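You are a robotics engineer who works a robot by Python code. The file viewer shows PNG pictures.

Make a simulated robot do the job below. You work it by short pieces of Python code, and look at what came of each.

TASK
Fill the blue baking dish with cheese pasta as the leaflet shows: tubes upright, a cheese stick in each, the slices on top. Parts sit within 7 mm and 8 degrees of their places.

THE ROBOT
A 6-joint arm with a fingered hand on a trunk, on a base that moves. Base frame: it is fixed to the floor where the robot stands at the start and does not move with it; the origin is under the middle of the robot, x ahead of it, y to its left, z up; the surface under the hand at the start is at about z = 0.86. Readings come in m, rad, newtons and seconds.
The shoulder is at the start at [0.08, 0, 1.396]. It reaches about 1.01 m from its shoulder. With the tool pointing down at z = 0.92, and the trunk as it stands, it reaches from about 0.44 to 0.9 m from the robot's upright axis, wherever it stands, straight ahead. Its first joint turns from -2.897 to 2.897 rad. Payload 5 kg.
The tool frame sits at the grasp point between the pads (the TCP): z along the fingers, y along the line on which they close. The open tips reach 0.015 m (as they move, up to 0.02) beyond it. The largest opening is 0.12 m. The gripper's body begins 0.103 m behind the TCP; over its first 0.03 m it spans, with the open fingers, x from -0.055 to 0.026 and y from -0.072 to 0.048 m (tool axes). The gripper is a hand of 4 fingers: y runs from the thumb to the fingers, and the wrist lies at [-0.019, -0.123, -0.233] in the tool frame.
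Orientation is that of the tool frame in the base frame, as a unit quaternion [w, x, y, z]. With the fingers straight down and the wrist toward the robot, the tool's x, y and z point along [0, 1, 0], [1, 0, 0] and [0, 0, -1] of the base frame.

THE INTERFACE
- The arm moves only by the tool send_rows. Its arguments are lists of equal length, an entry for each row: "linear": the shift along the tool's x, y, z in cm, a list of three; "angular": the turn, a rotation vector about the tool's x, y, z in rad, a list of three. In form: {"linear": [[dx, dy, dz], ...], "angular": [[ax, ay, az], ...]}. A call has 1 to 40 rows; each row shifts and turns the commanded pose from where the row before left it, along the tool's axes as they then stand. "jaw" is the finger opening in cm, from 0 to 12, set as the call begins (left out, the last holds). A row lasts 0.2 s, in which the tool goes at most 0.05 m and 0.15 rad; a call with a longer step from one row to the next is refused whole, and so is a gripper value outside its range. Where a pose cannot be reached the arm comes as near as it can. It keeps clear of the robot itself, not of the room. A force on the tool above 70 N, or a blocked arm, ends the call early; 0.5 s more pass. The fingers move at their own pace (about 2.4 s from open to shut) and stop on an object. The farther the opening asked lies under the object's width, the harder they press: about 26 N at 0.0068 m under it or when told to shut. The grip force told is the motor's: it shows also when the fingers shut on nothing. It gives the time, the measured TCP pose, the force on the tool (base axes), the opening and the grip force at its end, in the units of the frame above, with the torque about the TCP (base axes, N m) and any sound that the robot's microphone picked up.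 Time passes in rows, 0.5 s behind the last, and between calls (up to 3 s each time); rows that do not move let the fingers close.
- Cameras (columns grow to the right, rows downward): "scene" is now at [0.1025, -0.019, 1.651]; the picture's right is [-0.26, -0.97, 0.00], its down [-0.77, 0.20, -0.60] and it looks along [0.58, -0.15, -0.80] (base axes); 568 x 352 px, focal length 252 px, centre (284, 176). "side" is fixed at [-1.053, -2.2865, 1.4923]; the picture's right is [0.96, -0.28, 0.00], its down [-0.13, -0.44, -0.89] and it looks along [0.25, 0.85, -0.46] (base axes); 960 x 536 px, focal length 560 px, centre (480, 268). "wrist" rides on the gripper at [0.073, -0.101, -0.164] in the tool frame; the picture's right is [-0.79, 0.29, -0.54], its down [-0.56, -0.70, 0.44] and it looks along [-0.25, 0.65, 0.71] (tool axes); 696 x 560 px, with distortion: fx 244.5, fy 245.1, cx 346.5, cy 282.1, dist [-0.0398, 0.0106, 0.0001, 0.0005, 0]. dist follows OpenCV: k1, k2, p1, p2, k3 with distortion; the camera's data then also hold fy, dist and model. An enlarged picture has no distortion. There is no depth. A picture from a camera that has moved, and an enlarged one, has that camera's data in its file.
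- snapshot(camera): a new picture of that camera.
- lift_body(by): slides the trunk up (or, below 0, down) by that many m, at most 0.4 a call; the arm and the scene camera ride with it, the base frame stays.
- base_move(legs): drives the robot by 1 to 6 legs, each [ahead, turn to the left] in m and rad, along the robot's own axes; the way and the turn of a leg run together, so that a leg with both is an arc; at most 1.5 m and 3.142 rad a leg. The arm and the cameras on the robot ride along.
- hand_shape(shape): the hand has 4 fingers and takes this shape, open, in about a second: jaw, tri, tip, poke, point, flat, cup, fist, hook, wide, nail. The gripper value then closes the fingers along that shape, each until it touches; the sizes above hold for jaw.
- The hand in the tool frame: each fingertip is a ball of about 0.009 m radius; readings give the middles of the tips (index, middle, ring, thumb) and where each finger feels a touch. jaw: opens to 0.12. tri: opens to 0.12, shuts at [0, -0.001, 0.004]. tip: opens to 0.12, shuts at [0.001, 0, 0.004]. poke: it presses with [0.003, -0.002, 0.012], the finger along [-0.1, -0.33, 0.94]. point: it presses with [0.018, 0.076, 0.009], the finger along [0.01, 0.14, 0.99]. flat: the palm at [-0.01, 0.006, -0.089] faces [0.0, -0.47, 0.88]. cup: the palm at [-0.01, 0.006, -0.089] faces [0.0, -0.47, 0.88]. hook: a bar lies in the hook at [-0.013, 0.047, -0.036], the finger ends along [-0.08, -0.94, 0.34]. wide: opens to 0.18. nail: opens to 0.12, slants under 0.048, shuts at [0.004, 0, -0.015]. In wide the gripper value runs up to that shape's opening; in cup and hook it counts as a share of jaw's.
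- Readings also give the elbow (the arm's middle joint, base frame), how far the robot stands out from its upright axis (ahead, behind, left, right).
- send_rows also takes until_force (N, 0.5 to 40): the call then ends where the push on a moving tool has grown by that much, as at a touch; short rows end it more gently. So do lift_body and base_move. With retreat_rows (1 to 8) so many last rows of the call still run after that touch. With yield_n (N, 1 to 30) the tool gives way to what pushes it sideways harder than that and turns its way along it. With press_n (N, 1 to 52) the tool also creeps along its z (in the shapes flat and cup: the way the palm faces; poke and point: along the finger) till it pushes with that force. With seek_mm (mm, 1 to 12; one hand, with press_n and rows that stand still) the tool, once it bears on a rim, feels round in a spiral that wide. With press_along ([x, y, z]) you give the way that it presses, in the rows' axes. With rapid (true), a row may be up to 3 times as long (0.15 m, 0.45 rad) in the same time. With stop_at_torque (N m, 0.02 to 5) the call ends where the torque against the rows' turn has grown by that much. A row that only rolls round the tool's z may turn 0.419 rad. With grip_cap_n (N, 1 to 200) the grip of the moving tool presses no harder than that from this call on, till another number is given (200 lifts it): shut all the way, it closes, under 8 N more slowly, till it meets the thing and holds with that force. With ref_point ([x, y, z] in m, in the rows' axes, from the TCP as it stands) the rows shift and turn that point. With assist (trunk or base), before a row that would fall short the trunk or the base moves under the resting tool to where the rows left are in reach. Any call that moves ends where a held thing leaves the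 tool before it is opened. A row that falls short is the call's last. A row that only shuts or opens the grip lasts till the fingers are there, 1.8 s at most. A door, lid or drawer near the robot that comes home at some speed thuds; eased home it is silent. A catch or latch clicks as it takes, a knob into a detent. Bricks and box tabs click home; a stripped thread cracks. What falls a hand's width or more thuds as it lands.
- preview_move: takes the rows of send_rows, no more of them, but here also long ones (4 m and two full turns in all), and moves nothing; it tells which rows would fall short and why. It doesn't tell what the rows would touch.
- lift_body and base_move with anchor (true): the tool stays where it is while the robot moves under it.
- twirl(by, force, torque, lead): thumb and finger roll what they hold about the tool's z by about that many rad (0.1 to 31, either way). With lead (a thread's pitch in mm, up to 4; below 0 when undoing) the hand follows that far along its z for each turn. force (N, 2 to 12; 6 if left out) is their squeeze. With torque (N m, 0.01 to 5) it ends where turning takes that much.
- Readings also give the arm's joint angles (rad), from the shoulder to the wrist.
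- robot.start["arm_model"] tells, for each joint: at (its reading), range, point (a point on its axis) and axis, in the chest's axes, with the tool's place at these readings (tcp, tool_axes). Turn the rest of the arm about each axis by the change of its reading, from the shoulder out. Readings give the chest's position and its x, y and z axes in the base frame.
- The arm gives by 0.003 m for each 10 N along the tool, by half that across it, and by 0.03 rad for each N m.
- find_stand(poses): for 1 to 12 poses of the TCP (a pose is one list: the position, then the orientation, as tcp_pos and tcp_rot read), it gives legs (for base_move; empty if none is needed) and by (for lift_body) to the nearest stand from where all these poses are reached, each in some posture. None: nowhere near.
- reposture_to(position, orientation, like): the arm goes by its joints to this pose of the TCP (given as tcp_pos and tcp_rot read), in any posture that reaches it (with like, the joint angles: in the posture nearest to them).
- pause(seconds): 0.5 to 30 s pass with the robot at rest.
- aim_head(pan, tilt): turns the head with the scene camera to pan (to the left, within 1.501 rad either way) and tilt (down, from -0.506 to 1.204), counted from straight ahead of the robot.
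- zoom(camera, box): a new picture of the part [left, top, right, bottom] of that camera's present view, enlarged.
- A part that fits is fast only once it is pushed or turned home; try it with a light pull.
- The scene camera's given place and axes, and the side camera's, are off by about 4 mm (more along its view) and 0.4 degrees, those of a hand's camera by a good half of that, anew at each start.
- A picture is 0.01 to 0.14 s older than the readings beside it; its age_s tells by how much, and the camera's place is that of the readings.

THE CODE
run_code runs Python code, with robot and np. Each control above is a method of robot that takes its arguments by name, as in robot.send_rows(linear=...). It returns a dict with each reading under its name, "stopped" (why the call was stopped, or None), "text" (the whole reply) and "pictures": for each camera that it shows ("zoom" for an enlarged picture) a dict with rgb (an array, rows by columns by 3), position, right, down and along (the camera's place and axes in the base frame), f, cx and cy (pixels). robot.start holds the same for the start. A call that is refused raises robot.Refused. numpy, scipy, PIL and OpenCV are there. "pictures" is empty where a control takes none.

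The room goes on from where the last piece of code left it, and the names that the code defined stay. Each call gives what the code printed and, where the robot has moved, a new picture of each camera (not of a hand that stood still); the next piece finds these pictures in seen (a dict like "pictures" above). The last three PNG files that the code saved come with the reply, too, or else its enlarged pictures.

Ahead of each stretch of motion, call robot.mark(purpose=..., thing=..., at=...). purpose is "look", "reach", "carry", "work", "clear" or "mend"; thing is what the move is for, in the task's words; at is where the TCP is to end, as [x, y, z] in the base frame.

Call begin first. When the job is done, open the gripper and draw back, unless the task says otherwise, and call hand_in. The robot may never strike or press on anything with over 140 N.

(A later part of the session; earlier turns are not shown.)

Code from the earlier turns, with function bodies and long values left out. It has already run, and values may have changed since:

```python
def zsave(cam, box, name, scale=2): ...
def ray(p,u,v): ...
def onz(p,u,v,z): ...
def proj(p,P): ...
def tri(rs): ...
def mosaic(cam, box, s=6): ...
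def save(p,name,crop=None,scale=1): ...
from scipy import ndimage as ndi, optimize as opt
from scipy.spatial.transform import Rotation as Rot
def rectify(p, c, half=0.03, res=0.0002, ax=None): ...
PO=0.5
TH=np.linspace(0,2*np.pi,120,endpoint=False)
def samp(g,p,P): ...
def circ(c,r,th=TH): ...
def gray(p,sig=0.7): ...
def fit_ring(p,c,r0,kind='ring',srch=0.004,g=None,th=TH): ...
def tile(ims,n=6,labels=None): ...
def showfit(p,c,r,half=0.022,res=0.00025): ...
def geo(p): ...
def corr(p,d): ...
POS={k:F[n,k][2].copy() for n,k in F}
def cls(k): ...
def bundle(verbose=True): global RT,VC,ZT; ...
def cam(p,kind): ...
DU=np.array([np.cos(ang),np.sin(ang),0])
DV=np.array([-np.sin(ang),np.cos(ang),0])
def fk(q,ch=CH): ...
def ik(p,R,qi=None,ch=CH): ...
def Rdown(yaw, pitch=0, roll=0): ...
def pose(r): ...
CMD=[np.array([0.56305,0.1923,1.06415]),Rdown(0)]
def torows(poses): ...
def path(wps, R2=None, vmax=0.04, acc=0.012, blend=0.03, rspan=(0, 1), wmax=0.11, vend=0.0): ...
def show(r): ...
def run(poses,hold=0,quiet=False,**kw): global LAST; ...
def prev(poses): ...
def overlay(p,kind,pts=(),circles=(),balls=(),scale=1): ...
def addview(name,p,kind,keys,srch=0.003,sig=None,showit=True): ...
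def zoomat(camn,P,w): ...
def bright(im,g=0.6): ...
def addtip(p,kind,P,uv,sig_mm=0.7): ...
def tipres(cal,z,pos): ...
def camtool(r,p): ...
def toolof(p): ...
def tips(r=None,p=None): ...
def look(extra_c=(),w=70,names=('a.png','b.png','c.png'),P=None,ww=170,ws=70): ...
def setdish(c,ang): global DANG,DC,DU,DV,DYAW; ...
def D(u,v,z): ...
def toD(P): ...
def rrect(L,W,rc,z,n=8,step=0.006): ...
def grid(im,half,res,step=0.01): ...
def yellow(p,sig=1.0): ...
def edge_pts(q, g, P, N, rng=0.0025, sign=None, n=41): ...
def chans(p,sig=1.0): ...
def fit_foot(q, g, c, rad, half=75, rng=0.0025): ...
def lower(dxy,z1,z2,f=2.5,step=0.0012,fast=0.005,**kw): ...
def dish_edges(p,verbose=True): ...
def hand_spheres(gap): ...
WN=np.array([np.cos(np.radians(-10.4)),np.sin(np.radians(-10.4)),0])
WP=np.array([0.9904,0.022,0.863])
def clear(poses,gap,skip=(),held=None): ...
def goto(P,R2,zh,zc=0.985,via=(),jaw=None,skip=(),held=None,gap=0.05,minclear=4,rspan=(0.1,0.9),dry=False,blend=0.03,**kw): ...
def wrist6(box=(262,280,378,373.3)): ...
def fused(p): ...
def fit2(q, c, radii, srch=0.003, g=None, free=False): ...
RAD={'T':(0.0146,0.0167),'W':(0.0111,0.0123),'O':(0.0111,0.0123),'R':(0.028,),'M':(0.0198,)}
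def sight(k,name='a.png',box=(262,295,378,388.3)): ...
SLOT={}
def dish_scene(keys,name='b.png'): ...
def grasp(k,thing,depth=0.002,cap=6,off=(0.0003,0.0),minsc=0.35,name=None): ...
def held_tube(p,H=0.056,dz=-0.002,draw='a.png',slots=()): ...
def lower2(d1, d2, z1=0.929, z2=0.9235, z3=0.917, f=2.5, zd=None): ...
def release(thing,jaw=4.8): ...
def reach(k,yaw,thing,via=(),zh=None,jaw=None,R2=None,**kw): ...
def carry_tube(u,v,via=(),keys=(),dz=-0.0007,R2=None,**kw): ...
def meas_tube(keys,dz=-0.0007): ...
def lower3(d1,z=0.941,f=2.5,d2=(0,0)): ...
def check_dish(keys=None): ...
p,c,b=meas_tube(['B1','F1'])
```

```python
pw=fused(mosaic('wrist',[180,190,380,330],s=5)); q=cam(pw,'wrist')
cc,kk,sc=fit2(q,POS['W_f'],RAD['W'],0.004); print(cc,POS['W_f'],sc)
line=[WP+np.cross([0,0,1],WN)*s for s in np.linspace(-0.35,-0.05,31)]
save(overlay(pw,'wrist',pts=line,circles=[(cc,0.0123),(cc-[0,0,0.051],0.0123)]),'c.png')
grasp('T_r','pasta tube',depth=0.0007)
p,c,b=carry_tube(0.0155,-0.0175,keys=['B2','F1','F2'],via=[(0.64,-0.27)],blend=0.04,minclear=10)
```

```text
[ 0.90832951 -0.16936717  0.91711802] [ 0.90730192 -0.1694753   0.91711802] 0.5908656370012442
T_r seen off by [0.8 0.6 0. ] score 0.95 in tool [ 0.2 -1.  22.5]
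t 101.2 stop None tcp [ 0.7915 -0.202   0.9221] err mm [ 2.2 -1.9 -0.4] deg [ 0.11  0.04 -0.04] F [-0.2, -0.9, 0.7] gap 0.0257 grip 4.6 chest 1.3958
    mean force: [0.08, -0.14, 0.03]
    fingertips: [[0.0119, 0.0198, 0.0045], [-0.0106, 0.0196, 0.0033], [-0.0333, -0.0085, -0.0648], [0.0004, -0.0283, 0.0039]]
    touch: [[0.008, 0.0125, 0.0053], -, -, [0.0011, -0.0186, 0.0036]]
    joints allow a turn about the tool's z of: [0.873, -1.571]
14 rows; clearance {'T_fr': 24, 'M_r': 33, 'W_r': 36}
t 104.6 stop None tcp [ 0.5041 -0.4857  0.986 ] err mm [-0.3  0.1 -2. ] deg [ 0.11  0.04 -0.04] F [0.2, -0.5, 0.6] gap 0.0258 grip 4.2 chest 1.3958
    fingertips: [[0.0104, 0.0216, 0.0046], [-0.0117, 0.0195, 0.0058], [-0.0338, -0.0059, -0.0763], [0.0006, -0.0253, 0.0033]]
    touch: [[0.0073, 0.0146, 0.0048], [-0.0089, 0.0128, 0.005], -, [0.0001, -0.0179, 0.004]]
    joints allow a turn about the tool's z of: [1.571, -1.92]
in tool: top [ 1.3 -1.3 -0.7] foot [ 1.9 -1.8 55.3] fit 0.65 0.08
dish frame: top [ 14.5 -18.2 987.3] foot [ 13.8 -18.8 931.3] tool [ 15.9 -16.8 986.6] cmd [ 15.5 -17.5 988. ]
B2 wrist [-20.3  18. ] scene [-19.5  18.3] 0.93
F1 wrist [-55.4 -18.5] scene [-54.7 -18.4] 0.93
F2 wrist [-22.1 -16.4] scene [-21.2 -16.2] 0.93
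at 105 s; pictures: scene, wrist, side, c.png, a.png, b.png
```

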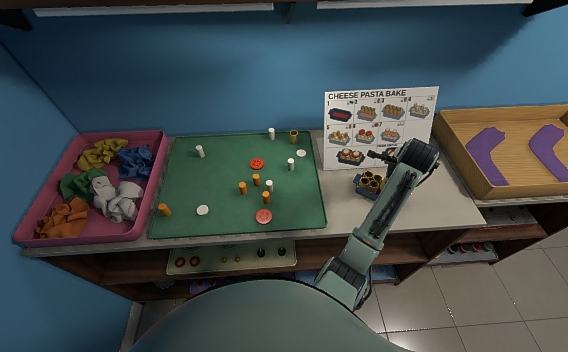

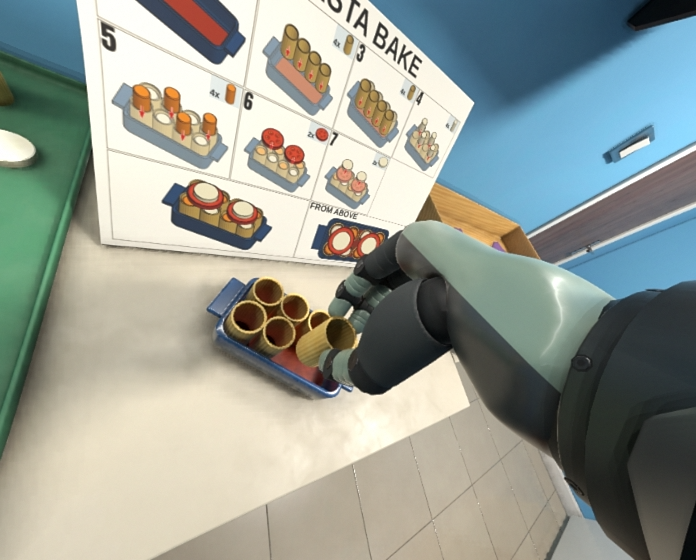

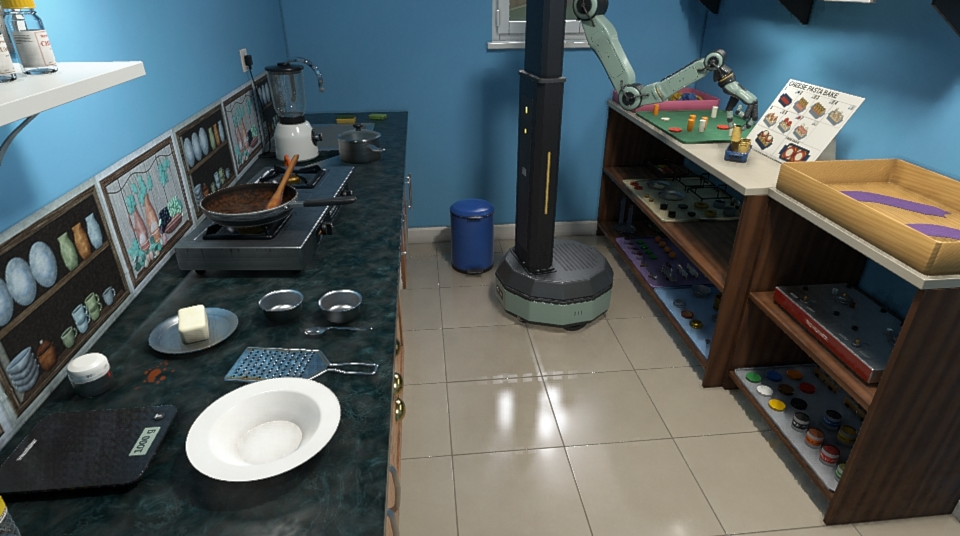

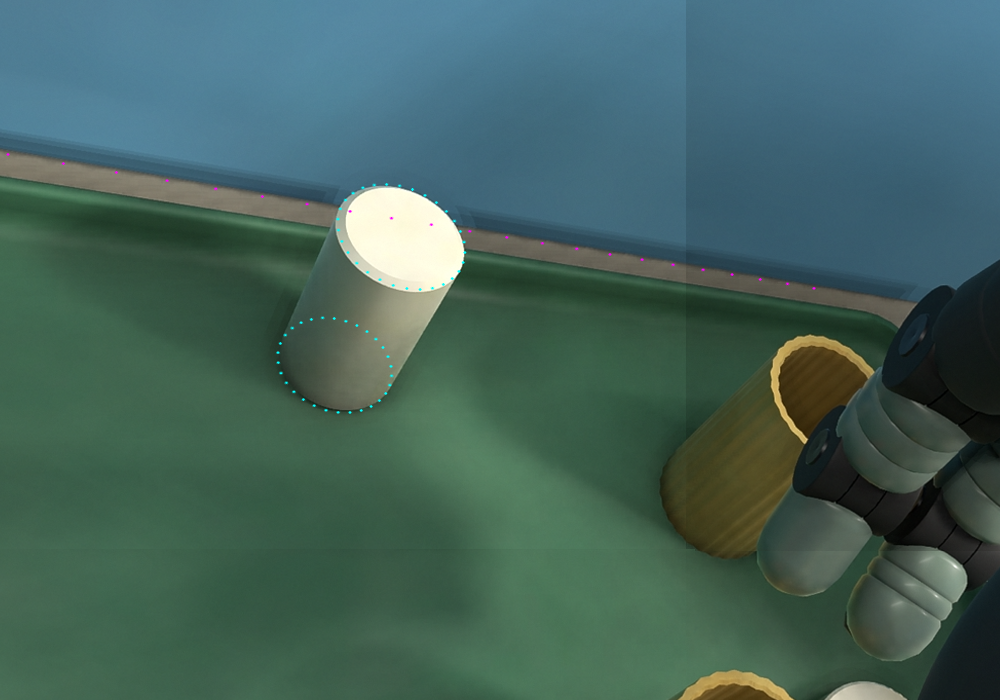

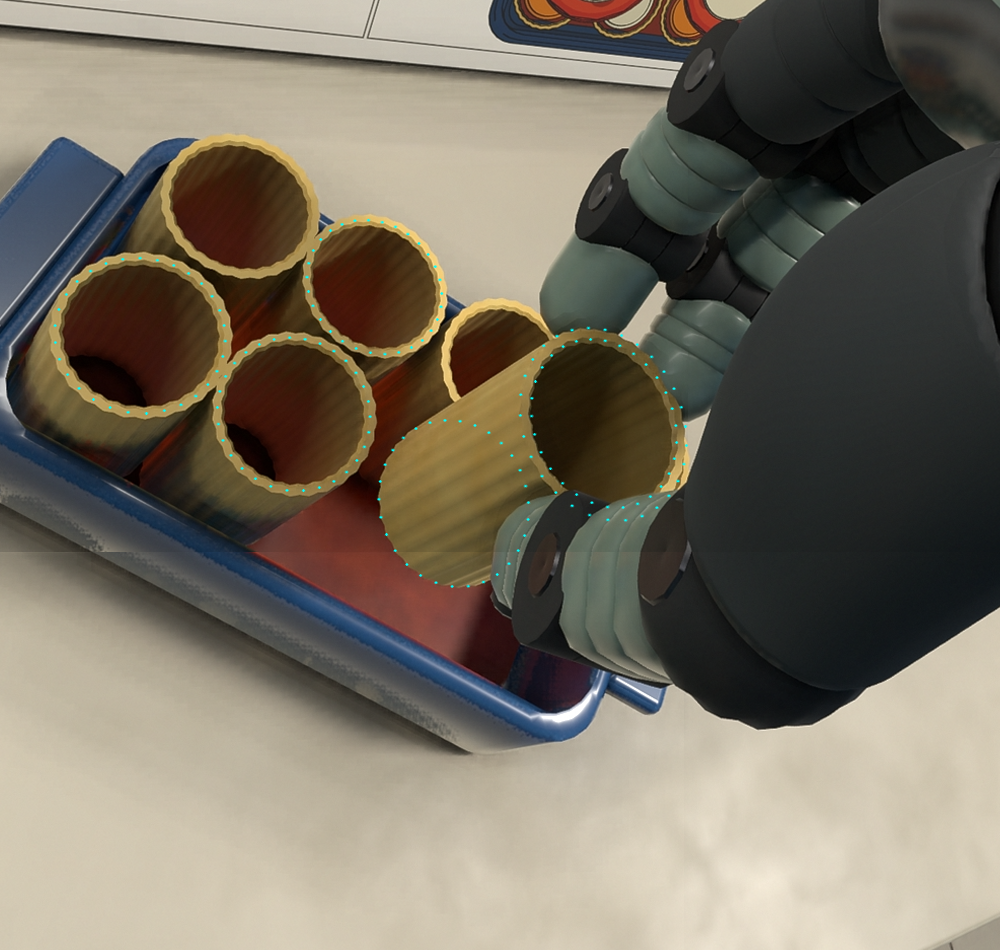

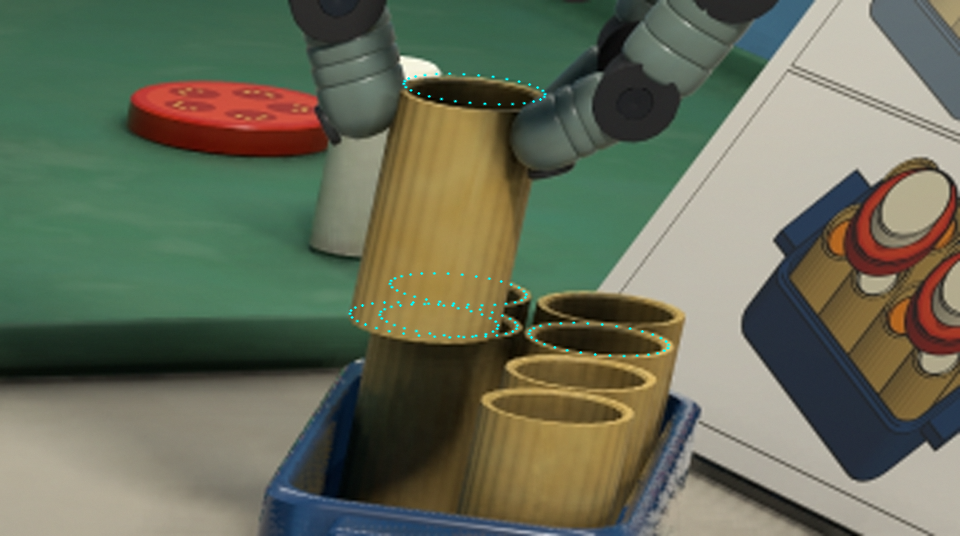

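```python
r=lower3((0.0007,0.0002))
p,c,b=meas_tube(['F1','F2'],dz=0.0)
def lean(yaw,deg,toward):
    # tip the top of the hand by deg toward the heading 'toward' (deg)
    a=np.radians(toward); ax=np.array([-np.sin(a),np.cos(a),0])
    return Rot.from_rotvec(ax*np.radians(deg)).as_matrix()@Rdown(yaw)
P=POS['T_fr']
for y in (-45,-55,-60,-65):
    R2=Rdown(y); print(y,clear([(P+[0,0,0.09],R2),(P,R2)],0.048,skip=('T_fr',)),[round(ik(P+[0,0,dz],R2)[1],4) for dz in (0,0.08)])
```

```text
t 107.3 stop None tcp [ 0.5065 -0.4882  0.9403] err mm [ 2.5 -1.8 -0.7] deg [ 0.11  0.04 -0.04] F [0.0, 0.5, -0.3] gap 0.0259 grip 4.5 chest 1.3958
    fingertips: [[0.0104, 0.0216, 0.0046], [-0.0117, 0.0195, 0.0058], [-0.0334, -0.0059, -0.0749], [0.0006, -0.0253, 0.0033]]
    touch: [[0.0078, 0.0146, 0.0048], [-0.0092, 0.0127, 0.0048], -, [0.0011, -0.017, 0.0039]]
    joints allow a turn about the tool's z of: [2.269, -1.745]
in tool: top [ 0.9 -1.3  0. ] foot [ 1.8 -1.2 56. ] fit 0.71 0.34
dish frame: top [ 15.  -16.2 939.8] foot [ 14.  -16.2 883.8] tool [ 15.9 -14.9 939.8] cmd [ 16.2 -17.3 941. ]
F1 wrist [-55.8 -17.8] scene [-54.7 -18.4] 0.92
F2 wrist [-22.6 -15.8] scene [-21.2 -16.2] 0.91
-45 {'wall': 10, 'leaflet': 32, 'M_r': 52} [np.float64(0.0), np.float64(0.0)]
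-55 {'wall': 15, 'leaflet': 32, 'M_r': 56} [np.float64(0.0023), np.float64(0.0)]
-60 {'wall': 18, 'leaflet': 33, 'M_r': 59} [np.float64(0.0064), np.float64(0.0)]
-65 {'wall': 22, 'leaflet': 34, 'W_f': 60} [np.float64(0.011), np.float64(0.0)]
at 107 s; pictures: scene, wrist, side, a.png, b.png
```

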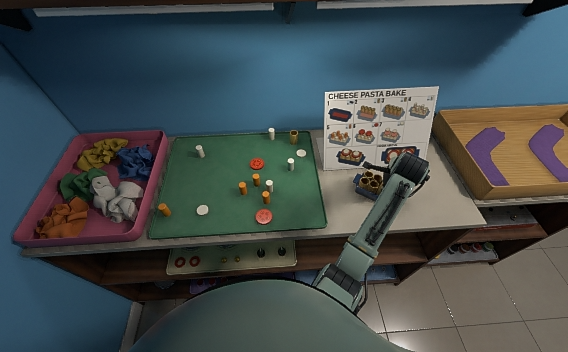

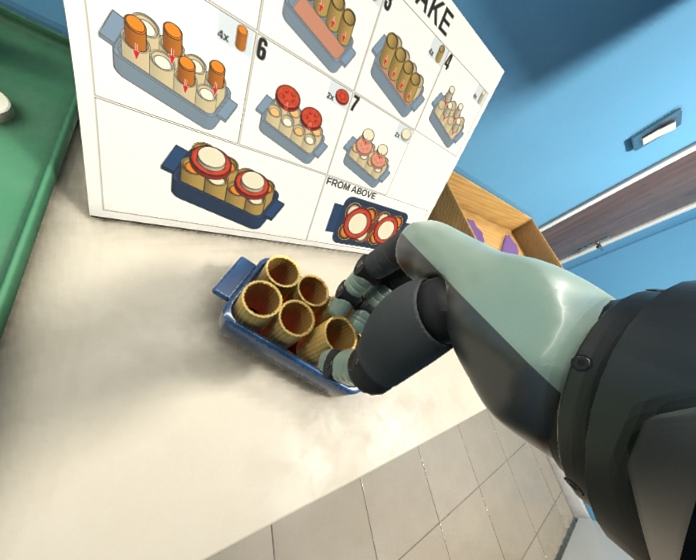

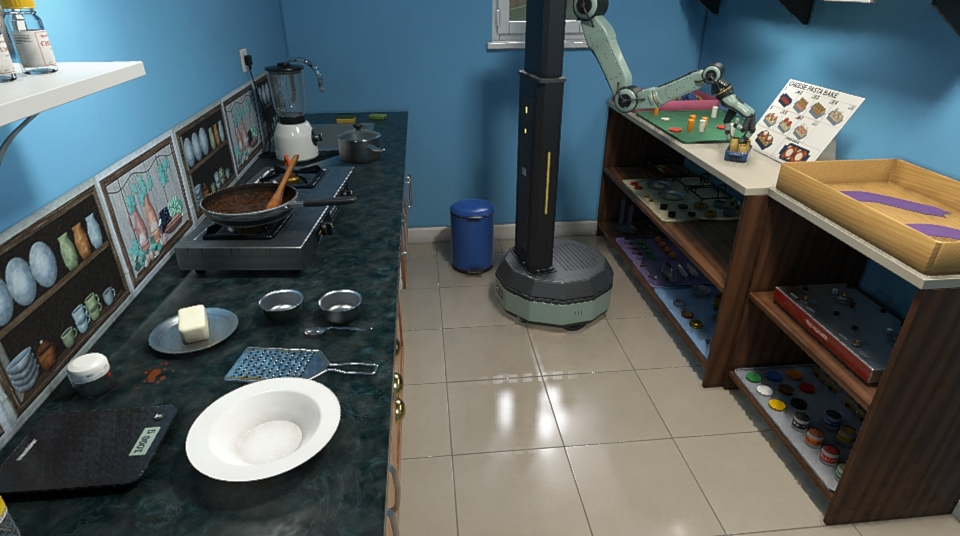

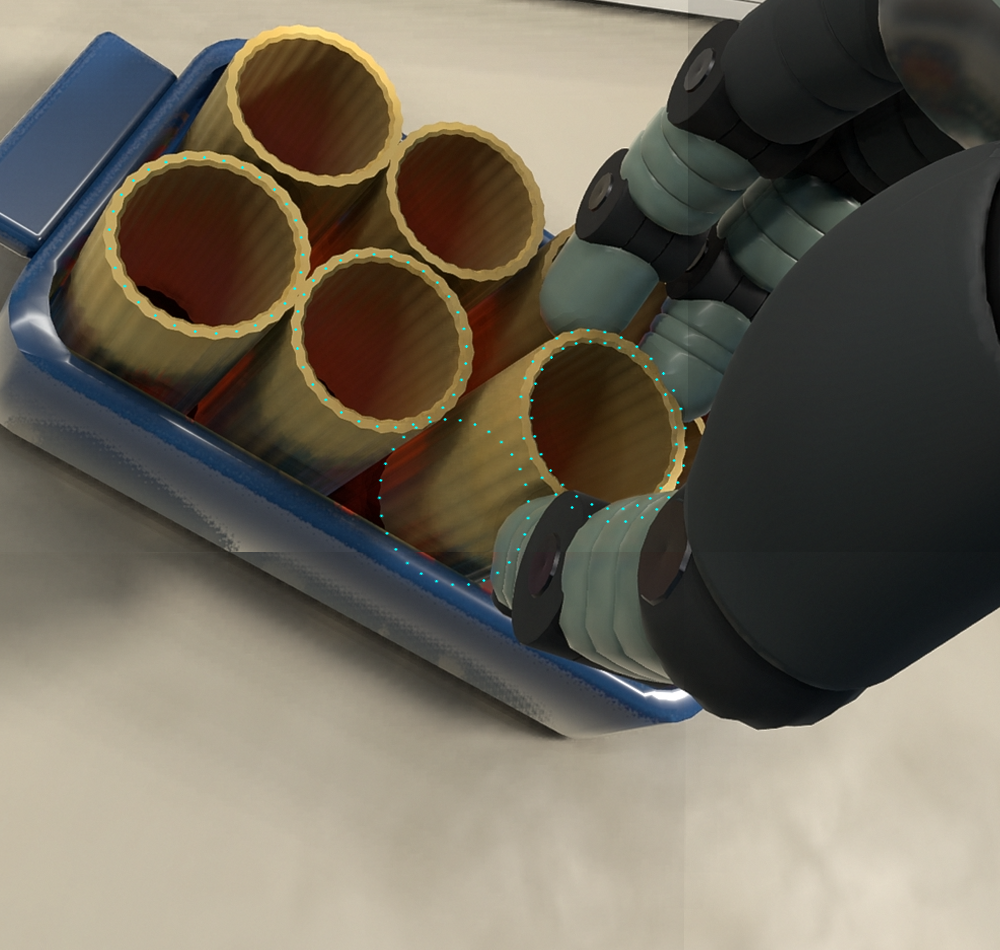

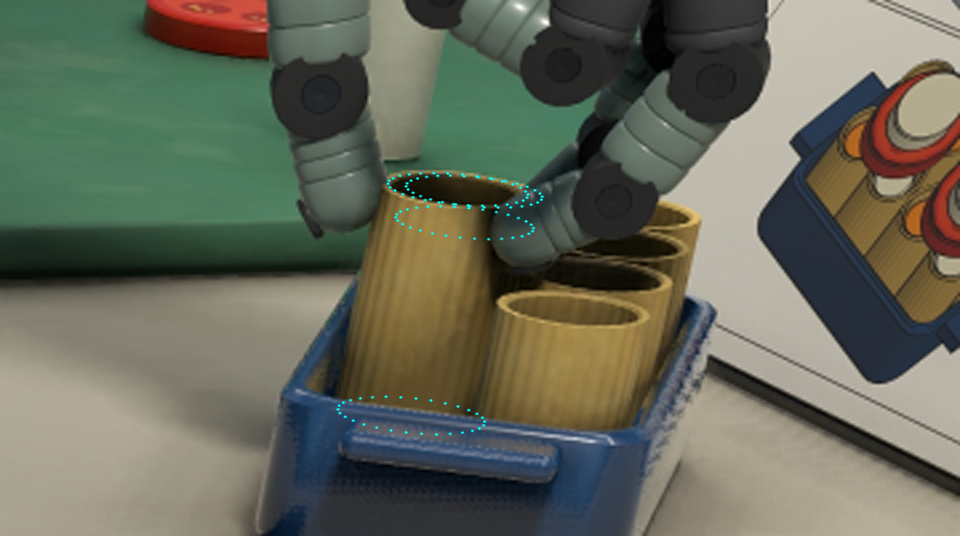

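```python
SLOT['F3']=(0.0155,-0.017)
r=release('pasta tube',jaw=4.6)
P=POS['T_fr']
robot.mark(purpose='reach',thing='pasta tube',at=[P[0],P[1],P[2]])
p0=CMD[0]; R2=Rdown(-55)
tg=np.array([P[0]-0.002,P[1]+0.001,0.987])
ps=path([[p0[0],p0[1],0.987],[0.63,-0.25,0.987],[0.79,-0.21,0.987],tg],R2,vmax=0.047,acc=0.013,blend=0.05,rspan=(0.3,0.9))
print(len(ps),clear([tuple(CMD)]+ps,0.048))
lin,angl=torows(ps); tx=robot.preview_move(linear=lin,angular=angl)['text']; print(tx)
assert tx.startswith('every row')
r=run(ps)
r=robot.lift_body(by=-0.04); LAST=r; CMD[0]=CMD[0]+[0,0,-0.04]; show(r)
check_dish()
res=sight('T_fr','c.png')
```

```text
15 {'wall': 17, 'leaflet': 33, 'T_fr': 52}
every row is in reach
fingertips at the last pose, as now bent (base frame): [[0.887, -0.276, 0.981], [0.869, -0.29, 0.981], [0.829, -0.27, 1.052], [0.842, -0.23, 0.982]]
t 112.5 stop None tcp [ 0.8622 -0.2561  0.987 ] err mm [ 3.1 -0.6  0. ] deg [0.04 0.25 0.02] F [-0.2, 0.1, -0.1] gap 0.0448 grip 0.0 chest 1.3958
    fingertips: [[0.0113, 0.0311, 0.0047], [-0.0126, 0.0317, 0.0052], [-0.0333, -0.0076, -0.0661], [-0.0001, -0.0326, 0.0033]]
    joints allow a turn about the tool's z of: [0.175, -1.047]
t 113.5 stop None tcp [ 0.862  -0.2574  0.9467] err mm [ 2.9 -1.9 -0.3] deg [-0.07  0.22 -0.09] F [0.0, -0.2, 0.3] gap 0.0448 grip 0.1 chest 1.3558
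    fingertips: [[0.0113, 0.0311, 0.0047], [-0.0126, 0.0317, 0.0052], [-0.0333, -0.0076, -0.0661], [-0.0001, -0.0326, 0.0033]]
B1 [-53.  17.] 0.87; B2 [-19.4  18.3] 0.88; B3 [16.1 18.3] 0.91; B4 [51.6 17.5] 0.89; F1 [-54.7 -18.4] 0.94; F2 [-21.1 -16.2] 0.95; F3 [ 18.3 -17. ] 0.96; 
T_fr seen off by [0.4 0.5 0. ] score 0.89 in tool [ 0.8 -0.  25.2]
at 114 s; pictures: scene, wrist, side, b.png, a.png, c.png
```

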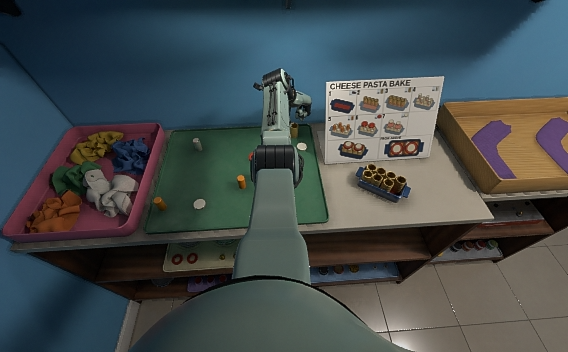

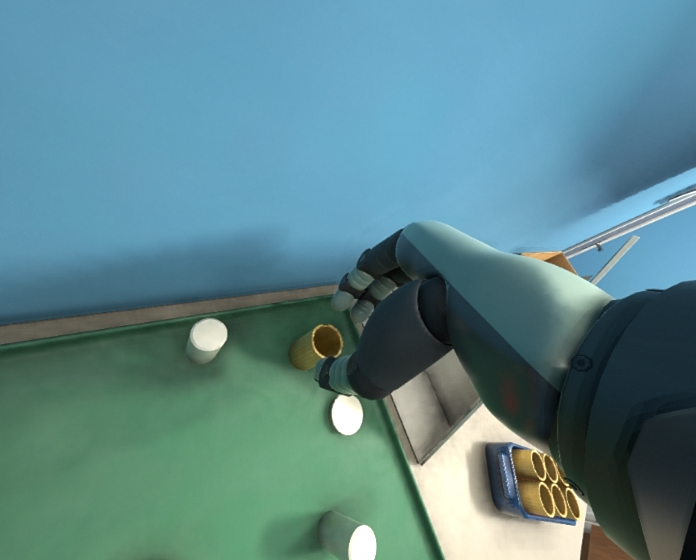

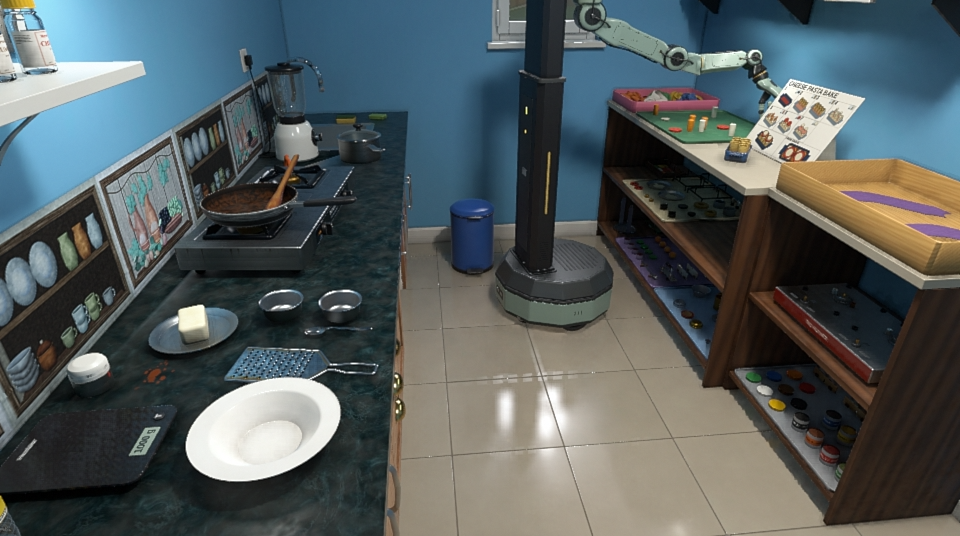

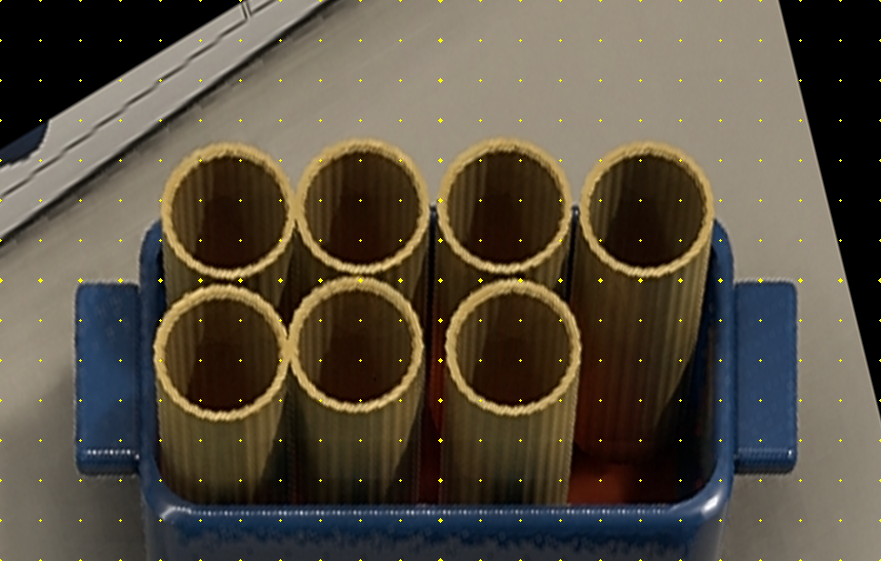

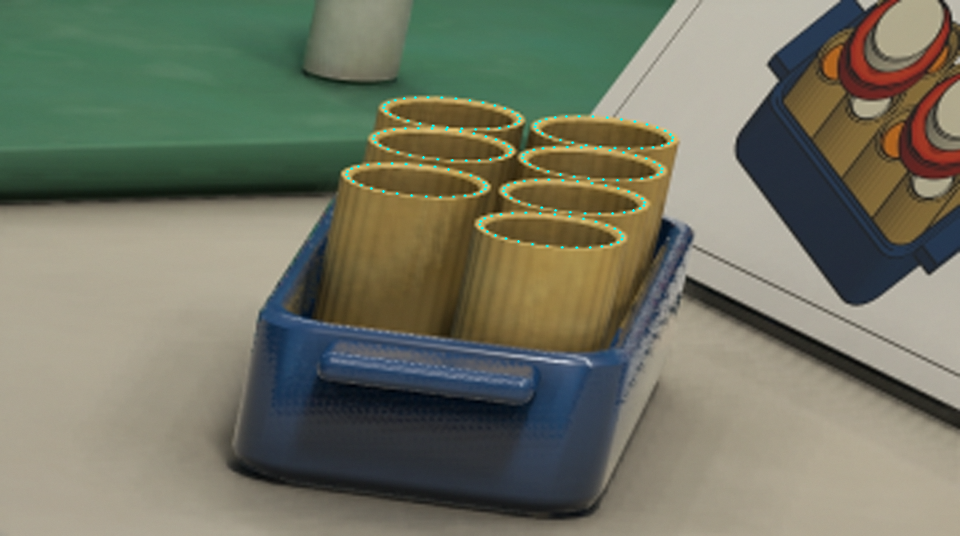

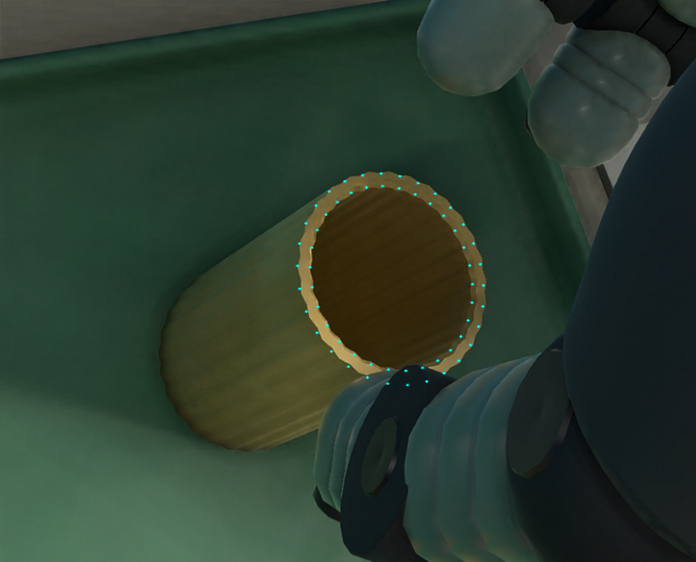

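```python
CH=np.array([0,0,1.356])
BIAS=np.array([0.002,-0.0012,-0.0006])
grasp('T_fr','pasta tube',depth=0.001)
p,c,b=carry_tube(0.0535,-0.0185,keys=['B3','F2','F3'],via=[(0.78,-0.21),(0.63,-0.26)],blend=0.04,minclear=10,dz=-0.001); dish_edges(p)
```

```text
T_fr seen off by [0.7 0.4 0. ] score 0.89 in tool [ 0.7  0.1 25.3]
t 115.8 stop None tcp [ 0.8625 -0.256   0.9202] err mm [ 3.1 -0.6 -0.5] deg [-0.1   0.33 -0.09] F [-0.5, 0.0, -0.1] gap 0.0262 grip 3.6 chest 1.3558
    mean force: [-0.01, 0.18, 0.1]
    fingertips: [[0.0123, 0.022, 0.0048], [-0.0107, 0.0211, 0.0044], [-0.0333, -0.0076, -0.0661], [-0.001, -0.025, 0.0043]]
    touch: [[0.0086, 0.0158, 0.0053], [-0.0076, 0.0148, 0.0048], -, [-0.0009, -0.016, 0.0037]]
    joints allow a turn about the tool's z of: [0.0, -1.047]
17 rows; clearance {'wall': 22, 'leaflet': 33, 'W_r': 39}
t 120.0 stop None tcp [ 0.4786 -0.513   0.9873] err mm [ 2.1 -1.4 -0.7] deg [ 0.06  0.15 -0.14] F [-0.4, -0.5, -0.3] gap 0.0252 grip 5.9 chest 1.3558
    fingertips: [[0.0106, 0.0207, 0.005], [-0.0107, 0.0211, 0.0044], [-0.0324, -0.005, -0.0769], [0.0, -0.0239, 0.0043]]
    touch: [[0.0075, 0.0151, 0.005], [-0.0074, 0.0153, 0.0052], -, [0.0003, -0.0155, 0.0038]]
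    joints allow a turn about the tool's z of: [1.571, -1.92]
in tool: top [ 1.4 -0.2 -1. ] foot [ 1.3 -0.7 55. ] fit 0.72 0.09
dish frame: top [ 51.4 -16.4 988.6] foot [ 51.7 -17.2 932.6] tool [ 52.7 -16.3 987.6] cmd [ 53.5 -18.5 988. ]
B3 wrist [16. 19.] scene [16.1 18.3] 0.96
F2 wrist [-21.2 -15.5] scene [-21.1 -16.2] 0.95
F3 wrist [ 18.1 -16.3] scene [ 18.3 -17. ] 0.94
near [-1.2   0.03  0.51] [-1.4  0.6]
right [-0.55 -0.37  0.13] [-0.6  0.2]
at 120 s; pictures: scene, wrist, side, a.png, b.png
```

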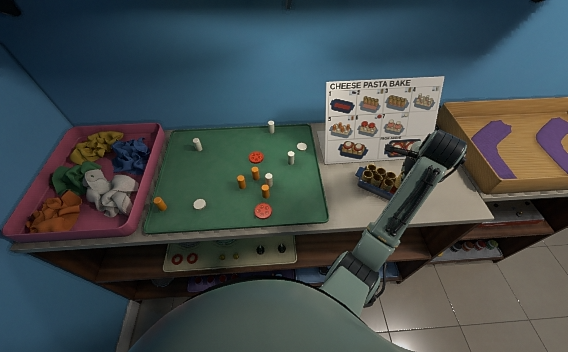

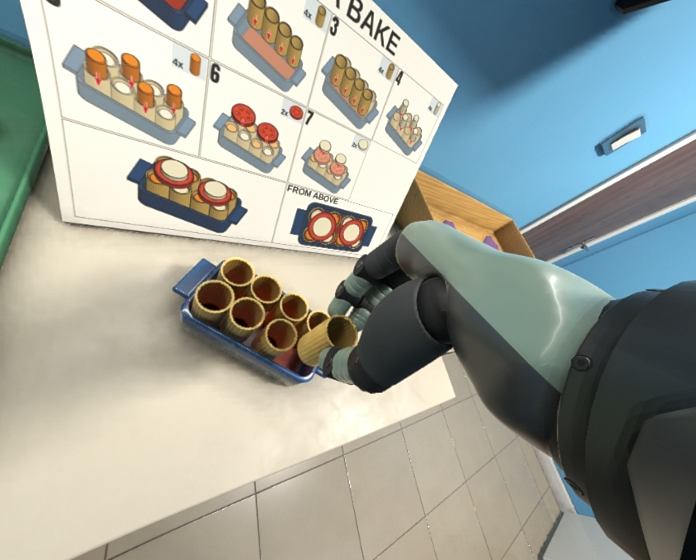

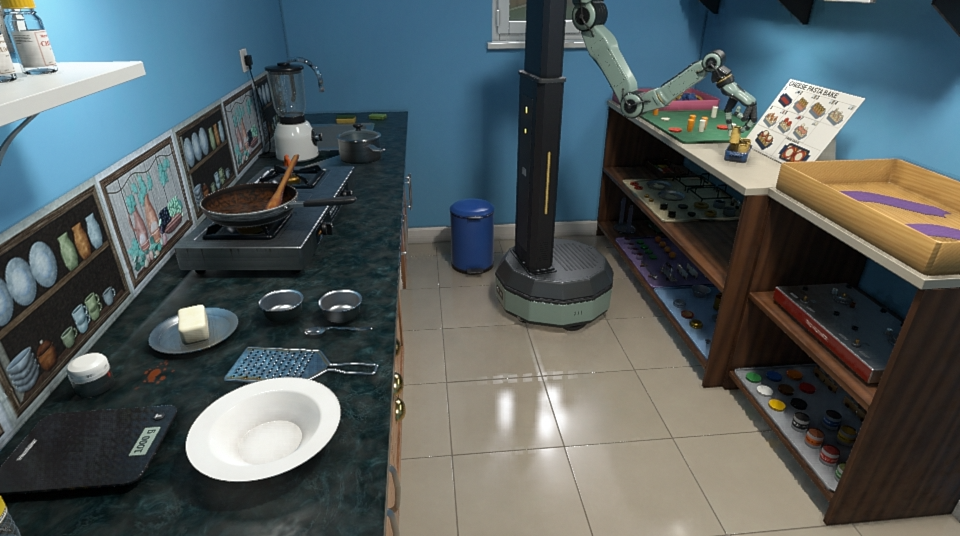

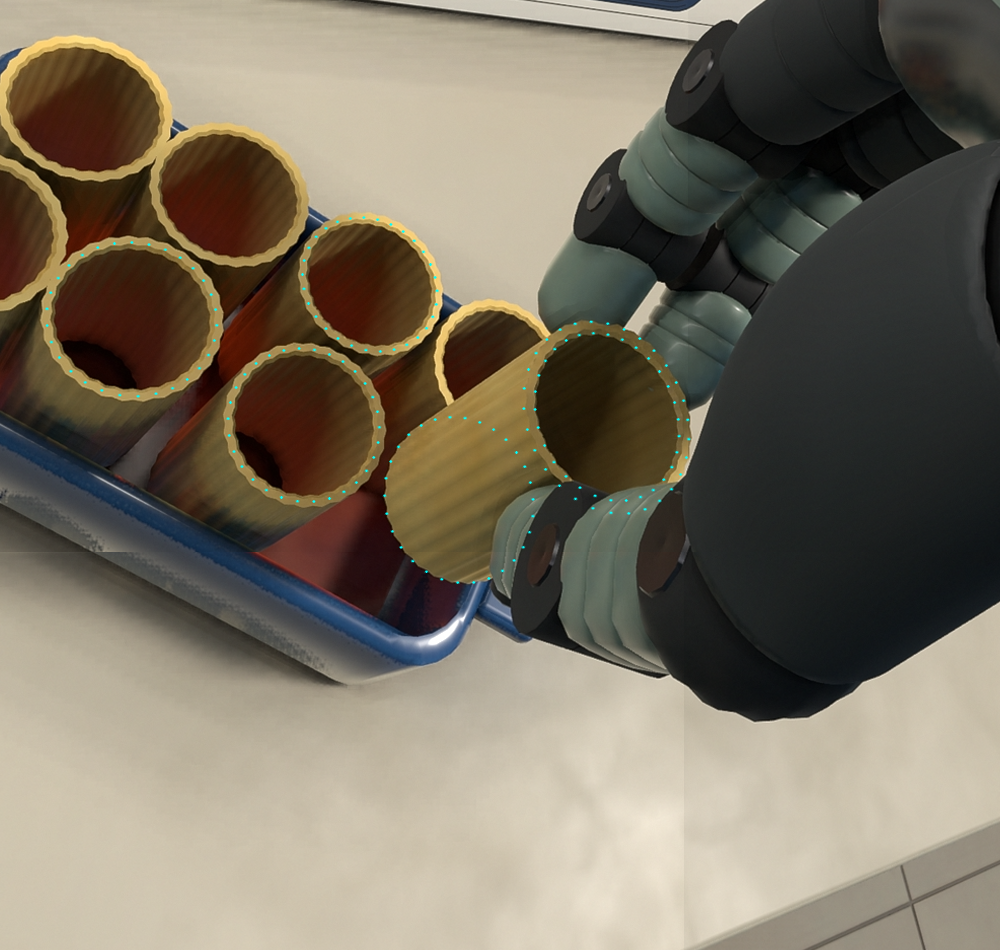

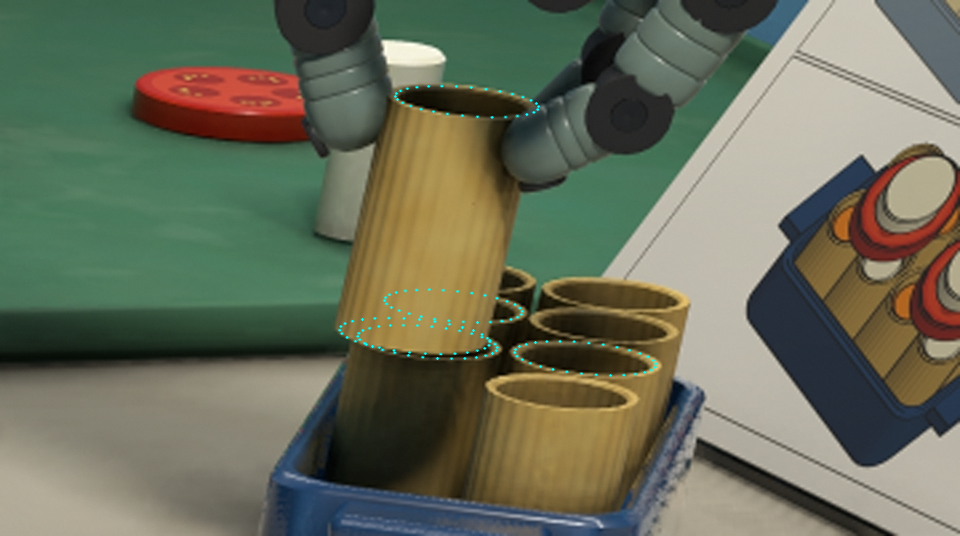

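```python
p0=CMD[0].copy(); R=CMD[1]
prof=[(0.0022,-0.0010,0.986),(0.0022,-0.0010,0.982),(0.0022,-0.001,0.978),(0.0022,-0.001,0.974),(0.0018,-0.001,0.970),(0.0012,-0.001,0.966),(0.001,-0.001,0.962),(0.001,-0.001,0.958),(0.001,-0.001,0.954),(0.001,-0.001,0.950),(0.001,-0.001,0.946),(0.001,-0.001,0.943),(0.001,-0.001,0.941)]
ps=[(np.r_[(p0+DU*a+DV*b_)[:2],z],R) for a,b_,z in prof]
r=run(ps,until_force=2.5)
if r['stopped']:
    z=CMD[0][2]+0.0005; zz=np.array([x[0][2] for x in ps])[::-1]
    CMD[1]=R; CMD[0]=np.array([np.interp(z,zz,[x[0][j] for x in ps][::-1]) for j in (0,1)]+[z])
p,c,b=meas_tube(['F2','F3'],dz=-0.001)
```

```text
t 122.9 stop None tcp [ 0.4758 -0.5128  0.9393] err mm [ 0.8 -1.2 -1.7] deg [-0.09  0.21 -0.14] F [0.6, -0.5, 0.0] gap 0.0265 grip 6.3 chest 1.3558
    fingertips: [[0.0106, 0.0207, 0.005], [-0.0109, 0.0201, 0.0051], [-0.0333, -0.0054, -0.0775], [0.0002, -0.0234, 0.0029]]
    touch: [[0.0084, 0.0145, 0.0053], [-0.0059, 0.0152, 0.0039], -, [-0.0014, -0.0165, 0.0029]]
    joints allow a turn about the tool's z of: [1.745, -1.92]
in tool: top [ 1.1 -0.1 -1. ] foot [ 0.5 -1.9 55. ] fit 0.76 0.41
dish frame: top [ 53.1 -17.8 940.9] foot [ 54.  -19.6 884.9] tool [ 54.3 -17.7 939.9] cmd [ 54.5 -19.5 941. ]
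F2 wrist [-21.2 -16.3] scene [-21.1 -16.2] 0.94
F3 wrist [ 18. -17.] scene [ 18.3 -17. ] 0.92
at 123 s; pictures: scene, wrist, side, a.png, b.png
```

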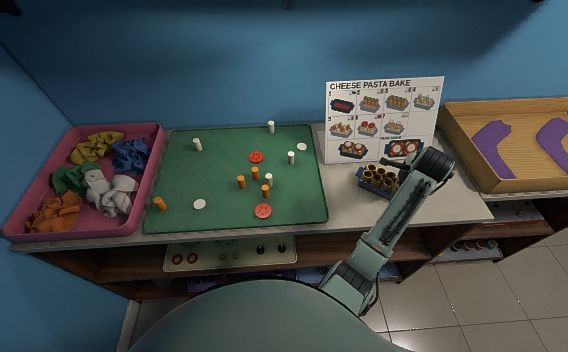

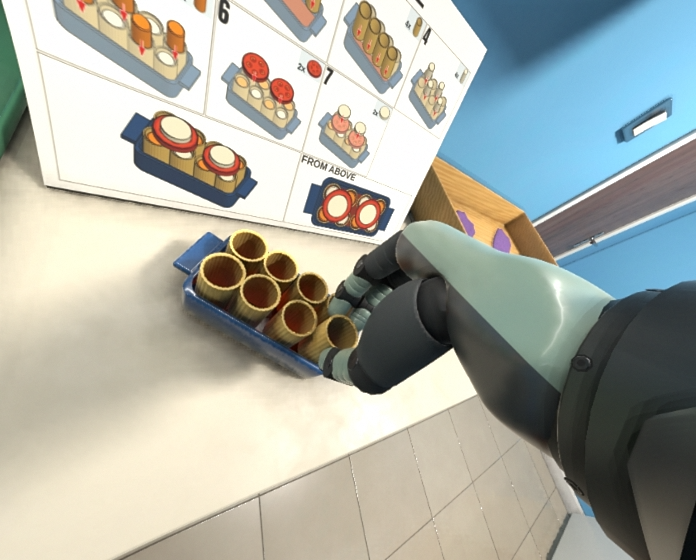

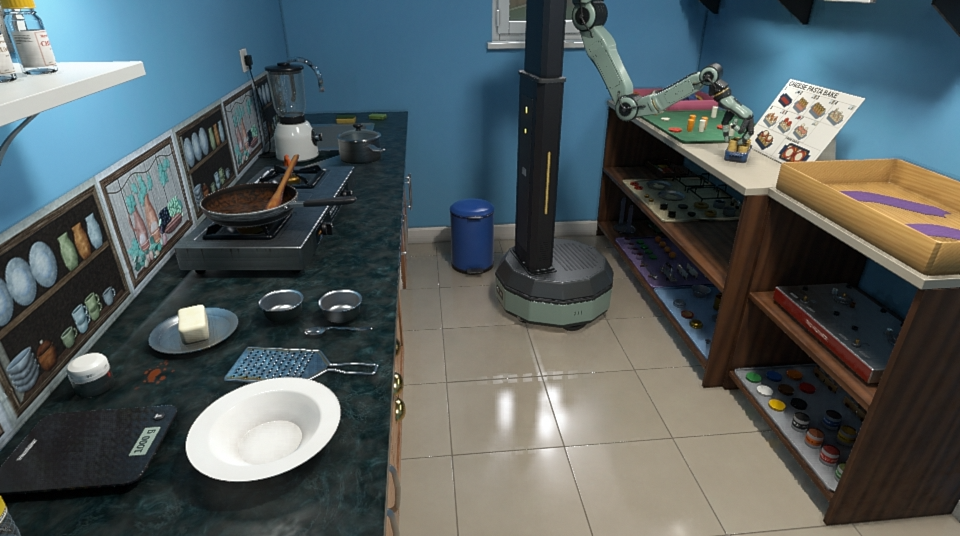

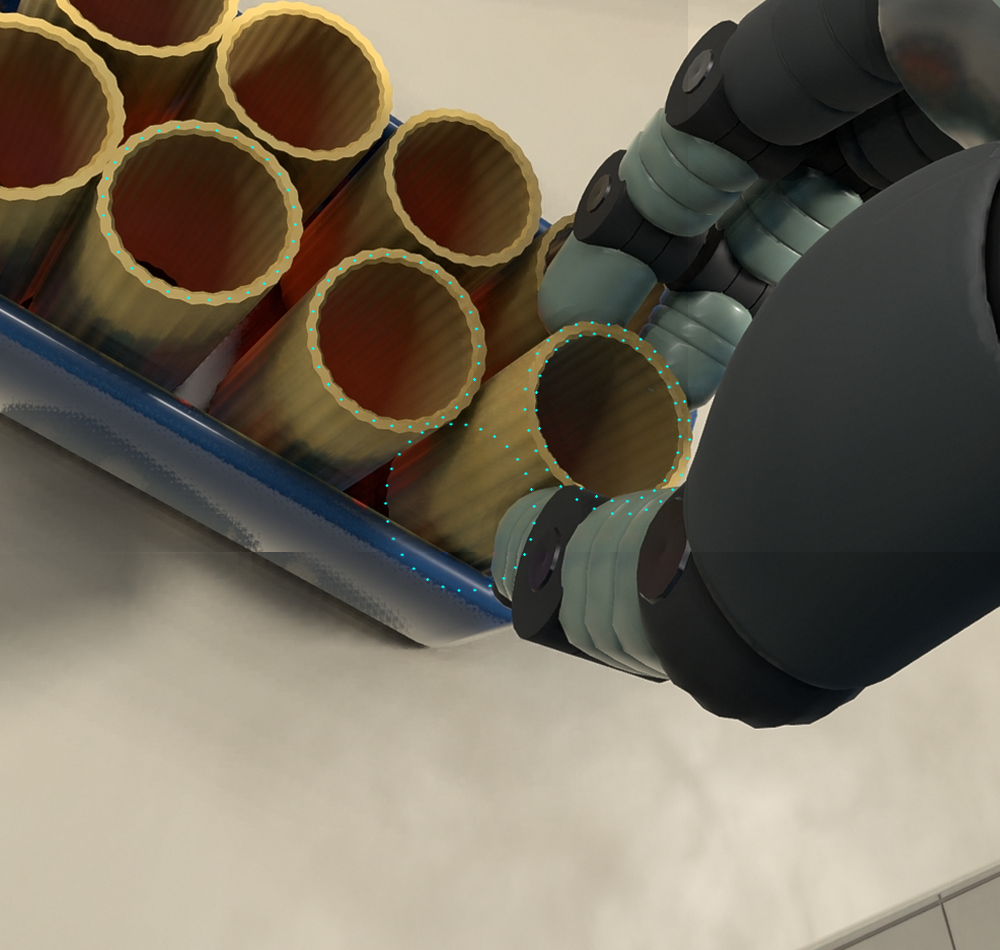

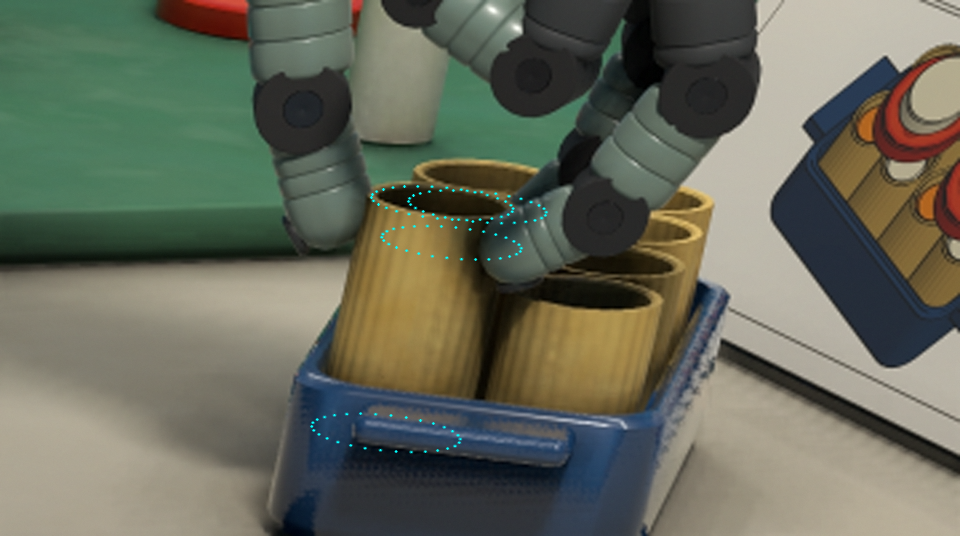

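```python
SLOT['F4']=(0.0532,-0.018)
def fit2(q,c,radii,srch=0.003,g=None,free=False,th=TH):
    g=g or chans(q,0.8); N=np.stack([np.cos(th),np.sin(th),0*th],1)
    radii=[(x,0) if np.isscalar(x) else x for x in radii]
    def score(v):
        cc=np.array([v[0],v[1],c[2]]); k=v[2] if free else 1
        Q=np.stack([cc+[0,0,dz]+N*(r_*k+d) for r_,dz in radii for d in (-0.0005,0.0005)])
        uv=proj(q,Q.reshape(-1,3))-PO
        pr=np.stack([ndi.map_coordinates(x,[uv[:,1],uv[:,0]],order=1,mode='nearest') for x in g],-1).reshape(len(radii),2,len(th),3)
        return np.mean(np.tanh(np.linalg.norm(pr[:,1]-pr[:,0],axis=-1)*6))
    a=np.arange(-srch,srch+1e-9,0.0005)
    b=max((score((c[0]+dx,c[1]+dy,1)),dx,dy) for dx in a for dy in a)
    v0=np.array([c[0]+b[1],c[1]+b[2],1])
    res=opt.minimize(lambda v:-score(v),v0,method='Nelder-Mead',options=dict(initial_simplex=np.vstack([v0,v0+np.diag([3e-4,3e-4,0.01])]),xatol=1e-5,fatol=1e-5))
    return np.array([res.x[0],res.x[1],c[2]]),(res.x[2] if free else 1),-res.fun
RAD['W']=RAD['O']=((0.011,0.0),(0.0123,-0.0013))
for k in POS:
    if k[0] in 'WO': POS[k][2]=0.9175
def rings(c,k): return [(c+[0,0,x[1]],x[0]) if not np.isscalar(x) else (c,x) for x in RAD[k]]
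def sight(k,name='a.png',box=(262,295,378,388.3)):
    p=fused(wrist6(box)); q=cam(p,'wrist'); t,R=toolof(p)
    cc,kk,sc=fit2(q,POS[k],RAD[k[0]],0.004)
    print(k,'seen off by',((cc-POS[k])*1000).round(1),'score',round(sc,2),'in tool',(R.T@(cc-t)*1000).round(1))
    cs=rings(cc,k[0])
    if k[0] in 'WO': cs.append((cc-[0,0,0.0503],0.0123))
    if name: save(overlay(p,'wrist',circles=cs),name)
    return cc,sc,t,R
r=release('pasta tube',jaw=4.2)
reach('W_r',DYAW,'white cheese stick',via=[(0.6,-0.29)],blend=0.04,minclear=15,jaw=3.8)
check_dish()
res=sight('W_r','c.png')
```

```text
13 rows; clearance {'leaflet': 64, 'M_r': 65, 'W_m': 77}
B1 [-53.   17.1] 0.87; B2 [-19.5  18.4] 0.88; B3 [16.  18.4] 0.91; B4 [51.6 17.5] 0.9; F1 [-54.6 -18.3] 0.94; F2 [-21.2 -16.1] 0.95; F3 [ 18.3 -16.9] 0.97; F4 [ 54.4 -18.2] 0.96; 
W_r seen off by [1.9 0.2 0. ] score 0.76 in tool [-0.6 -1.3 23.1]
at 127 s; pictures: scene, wrist, side, b.png, a.png, c.png
```

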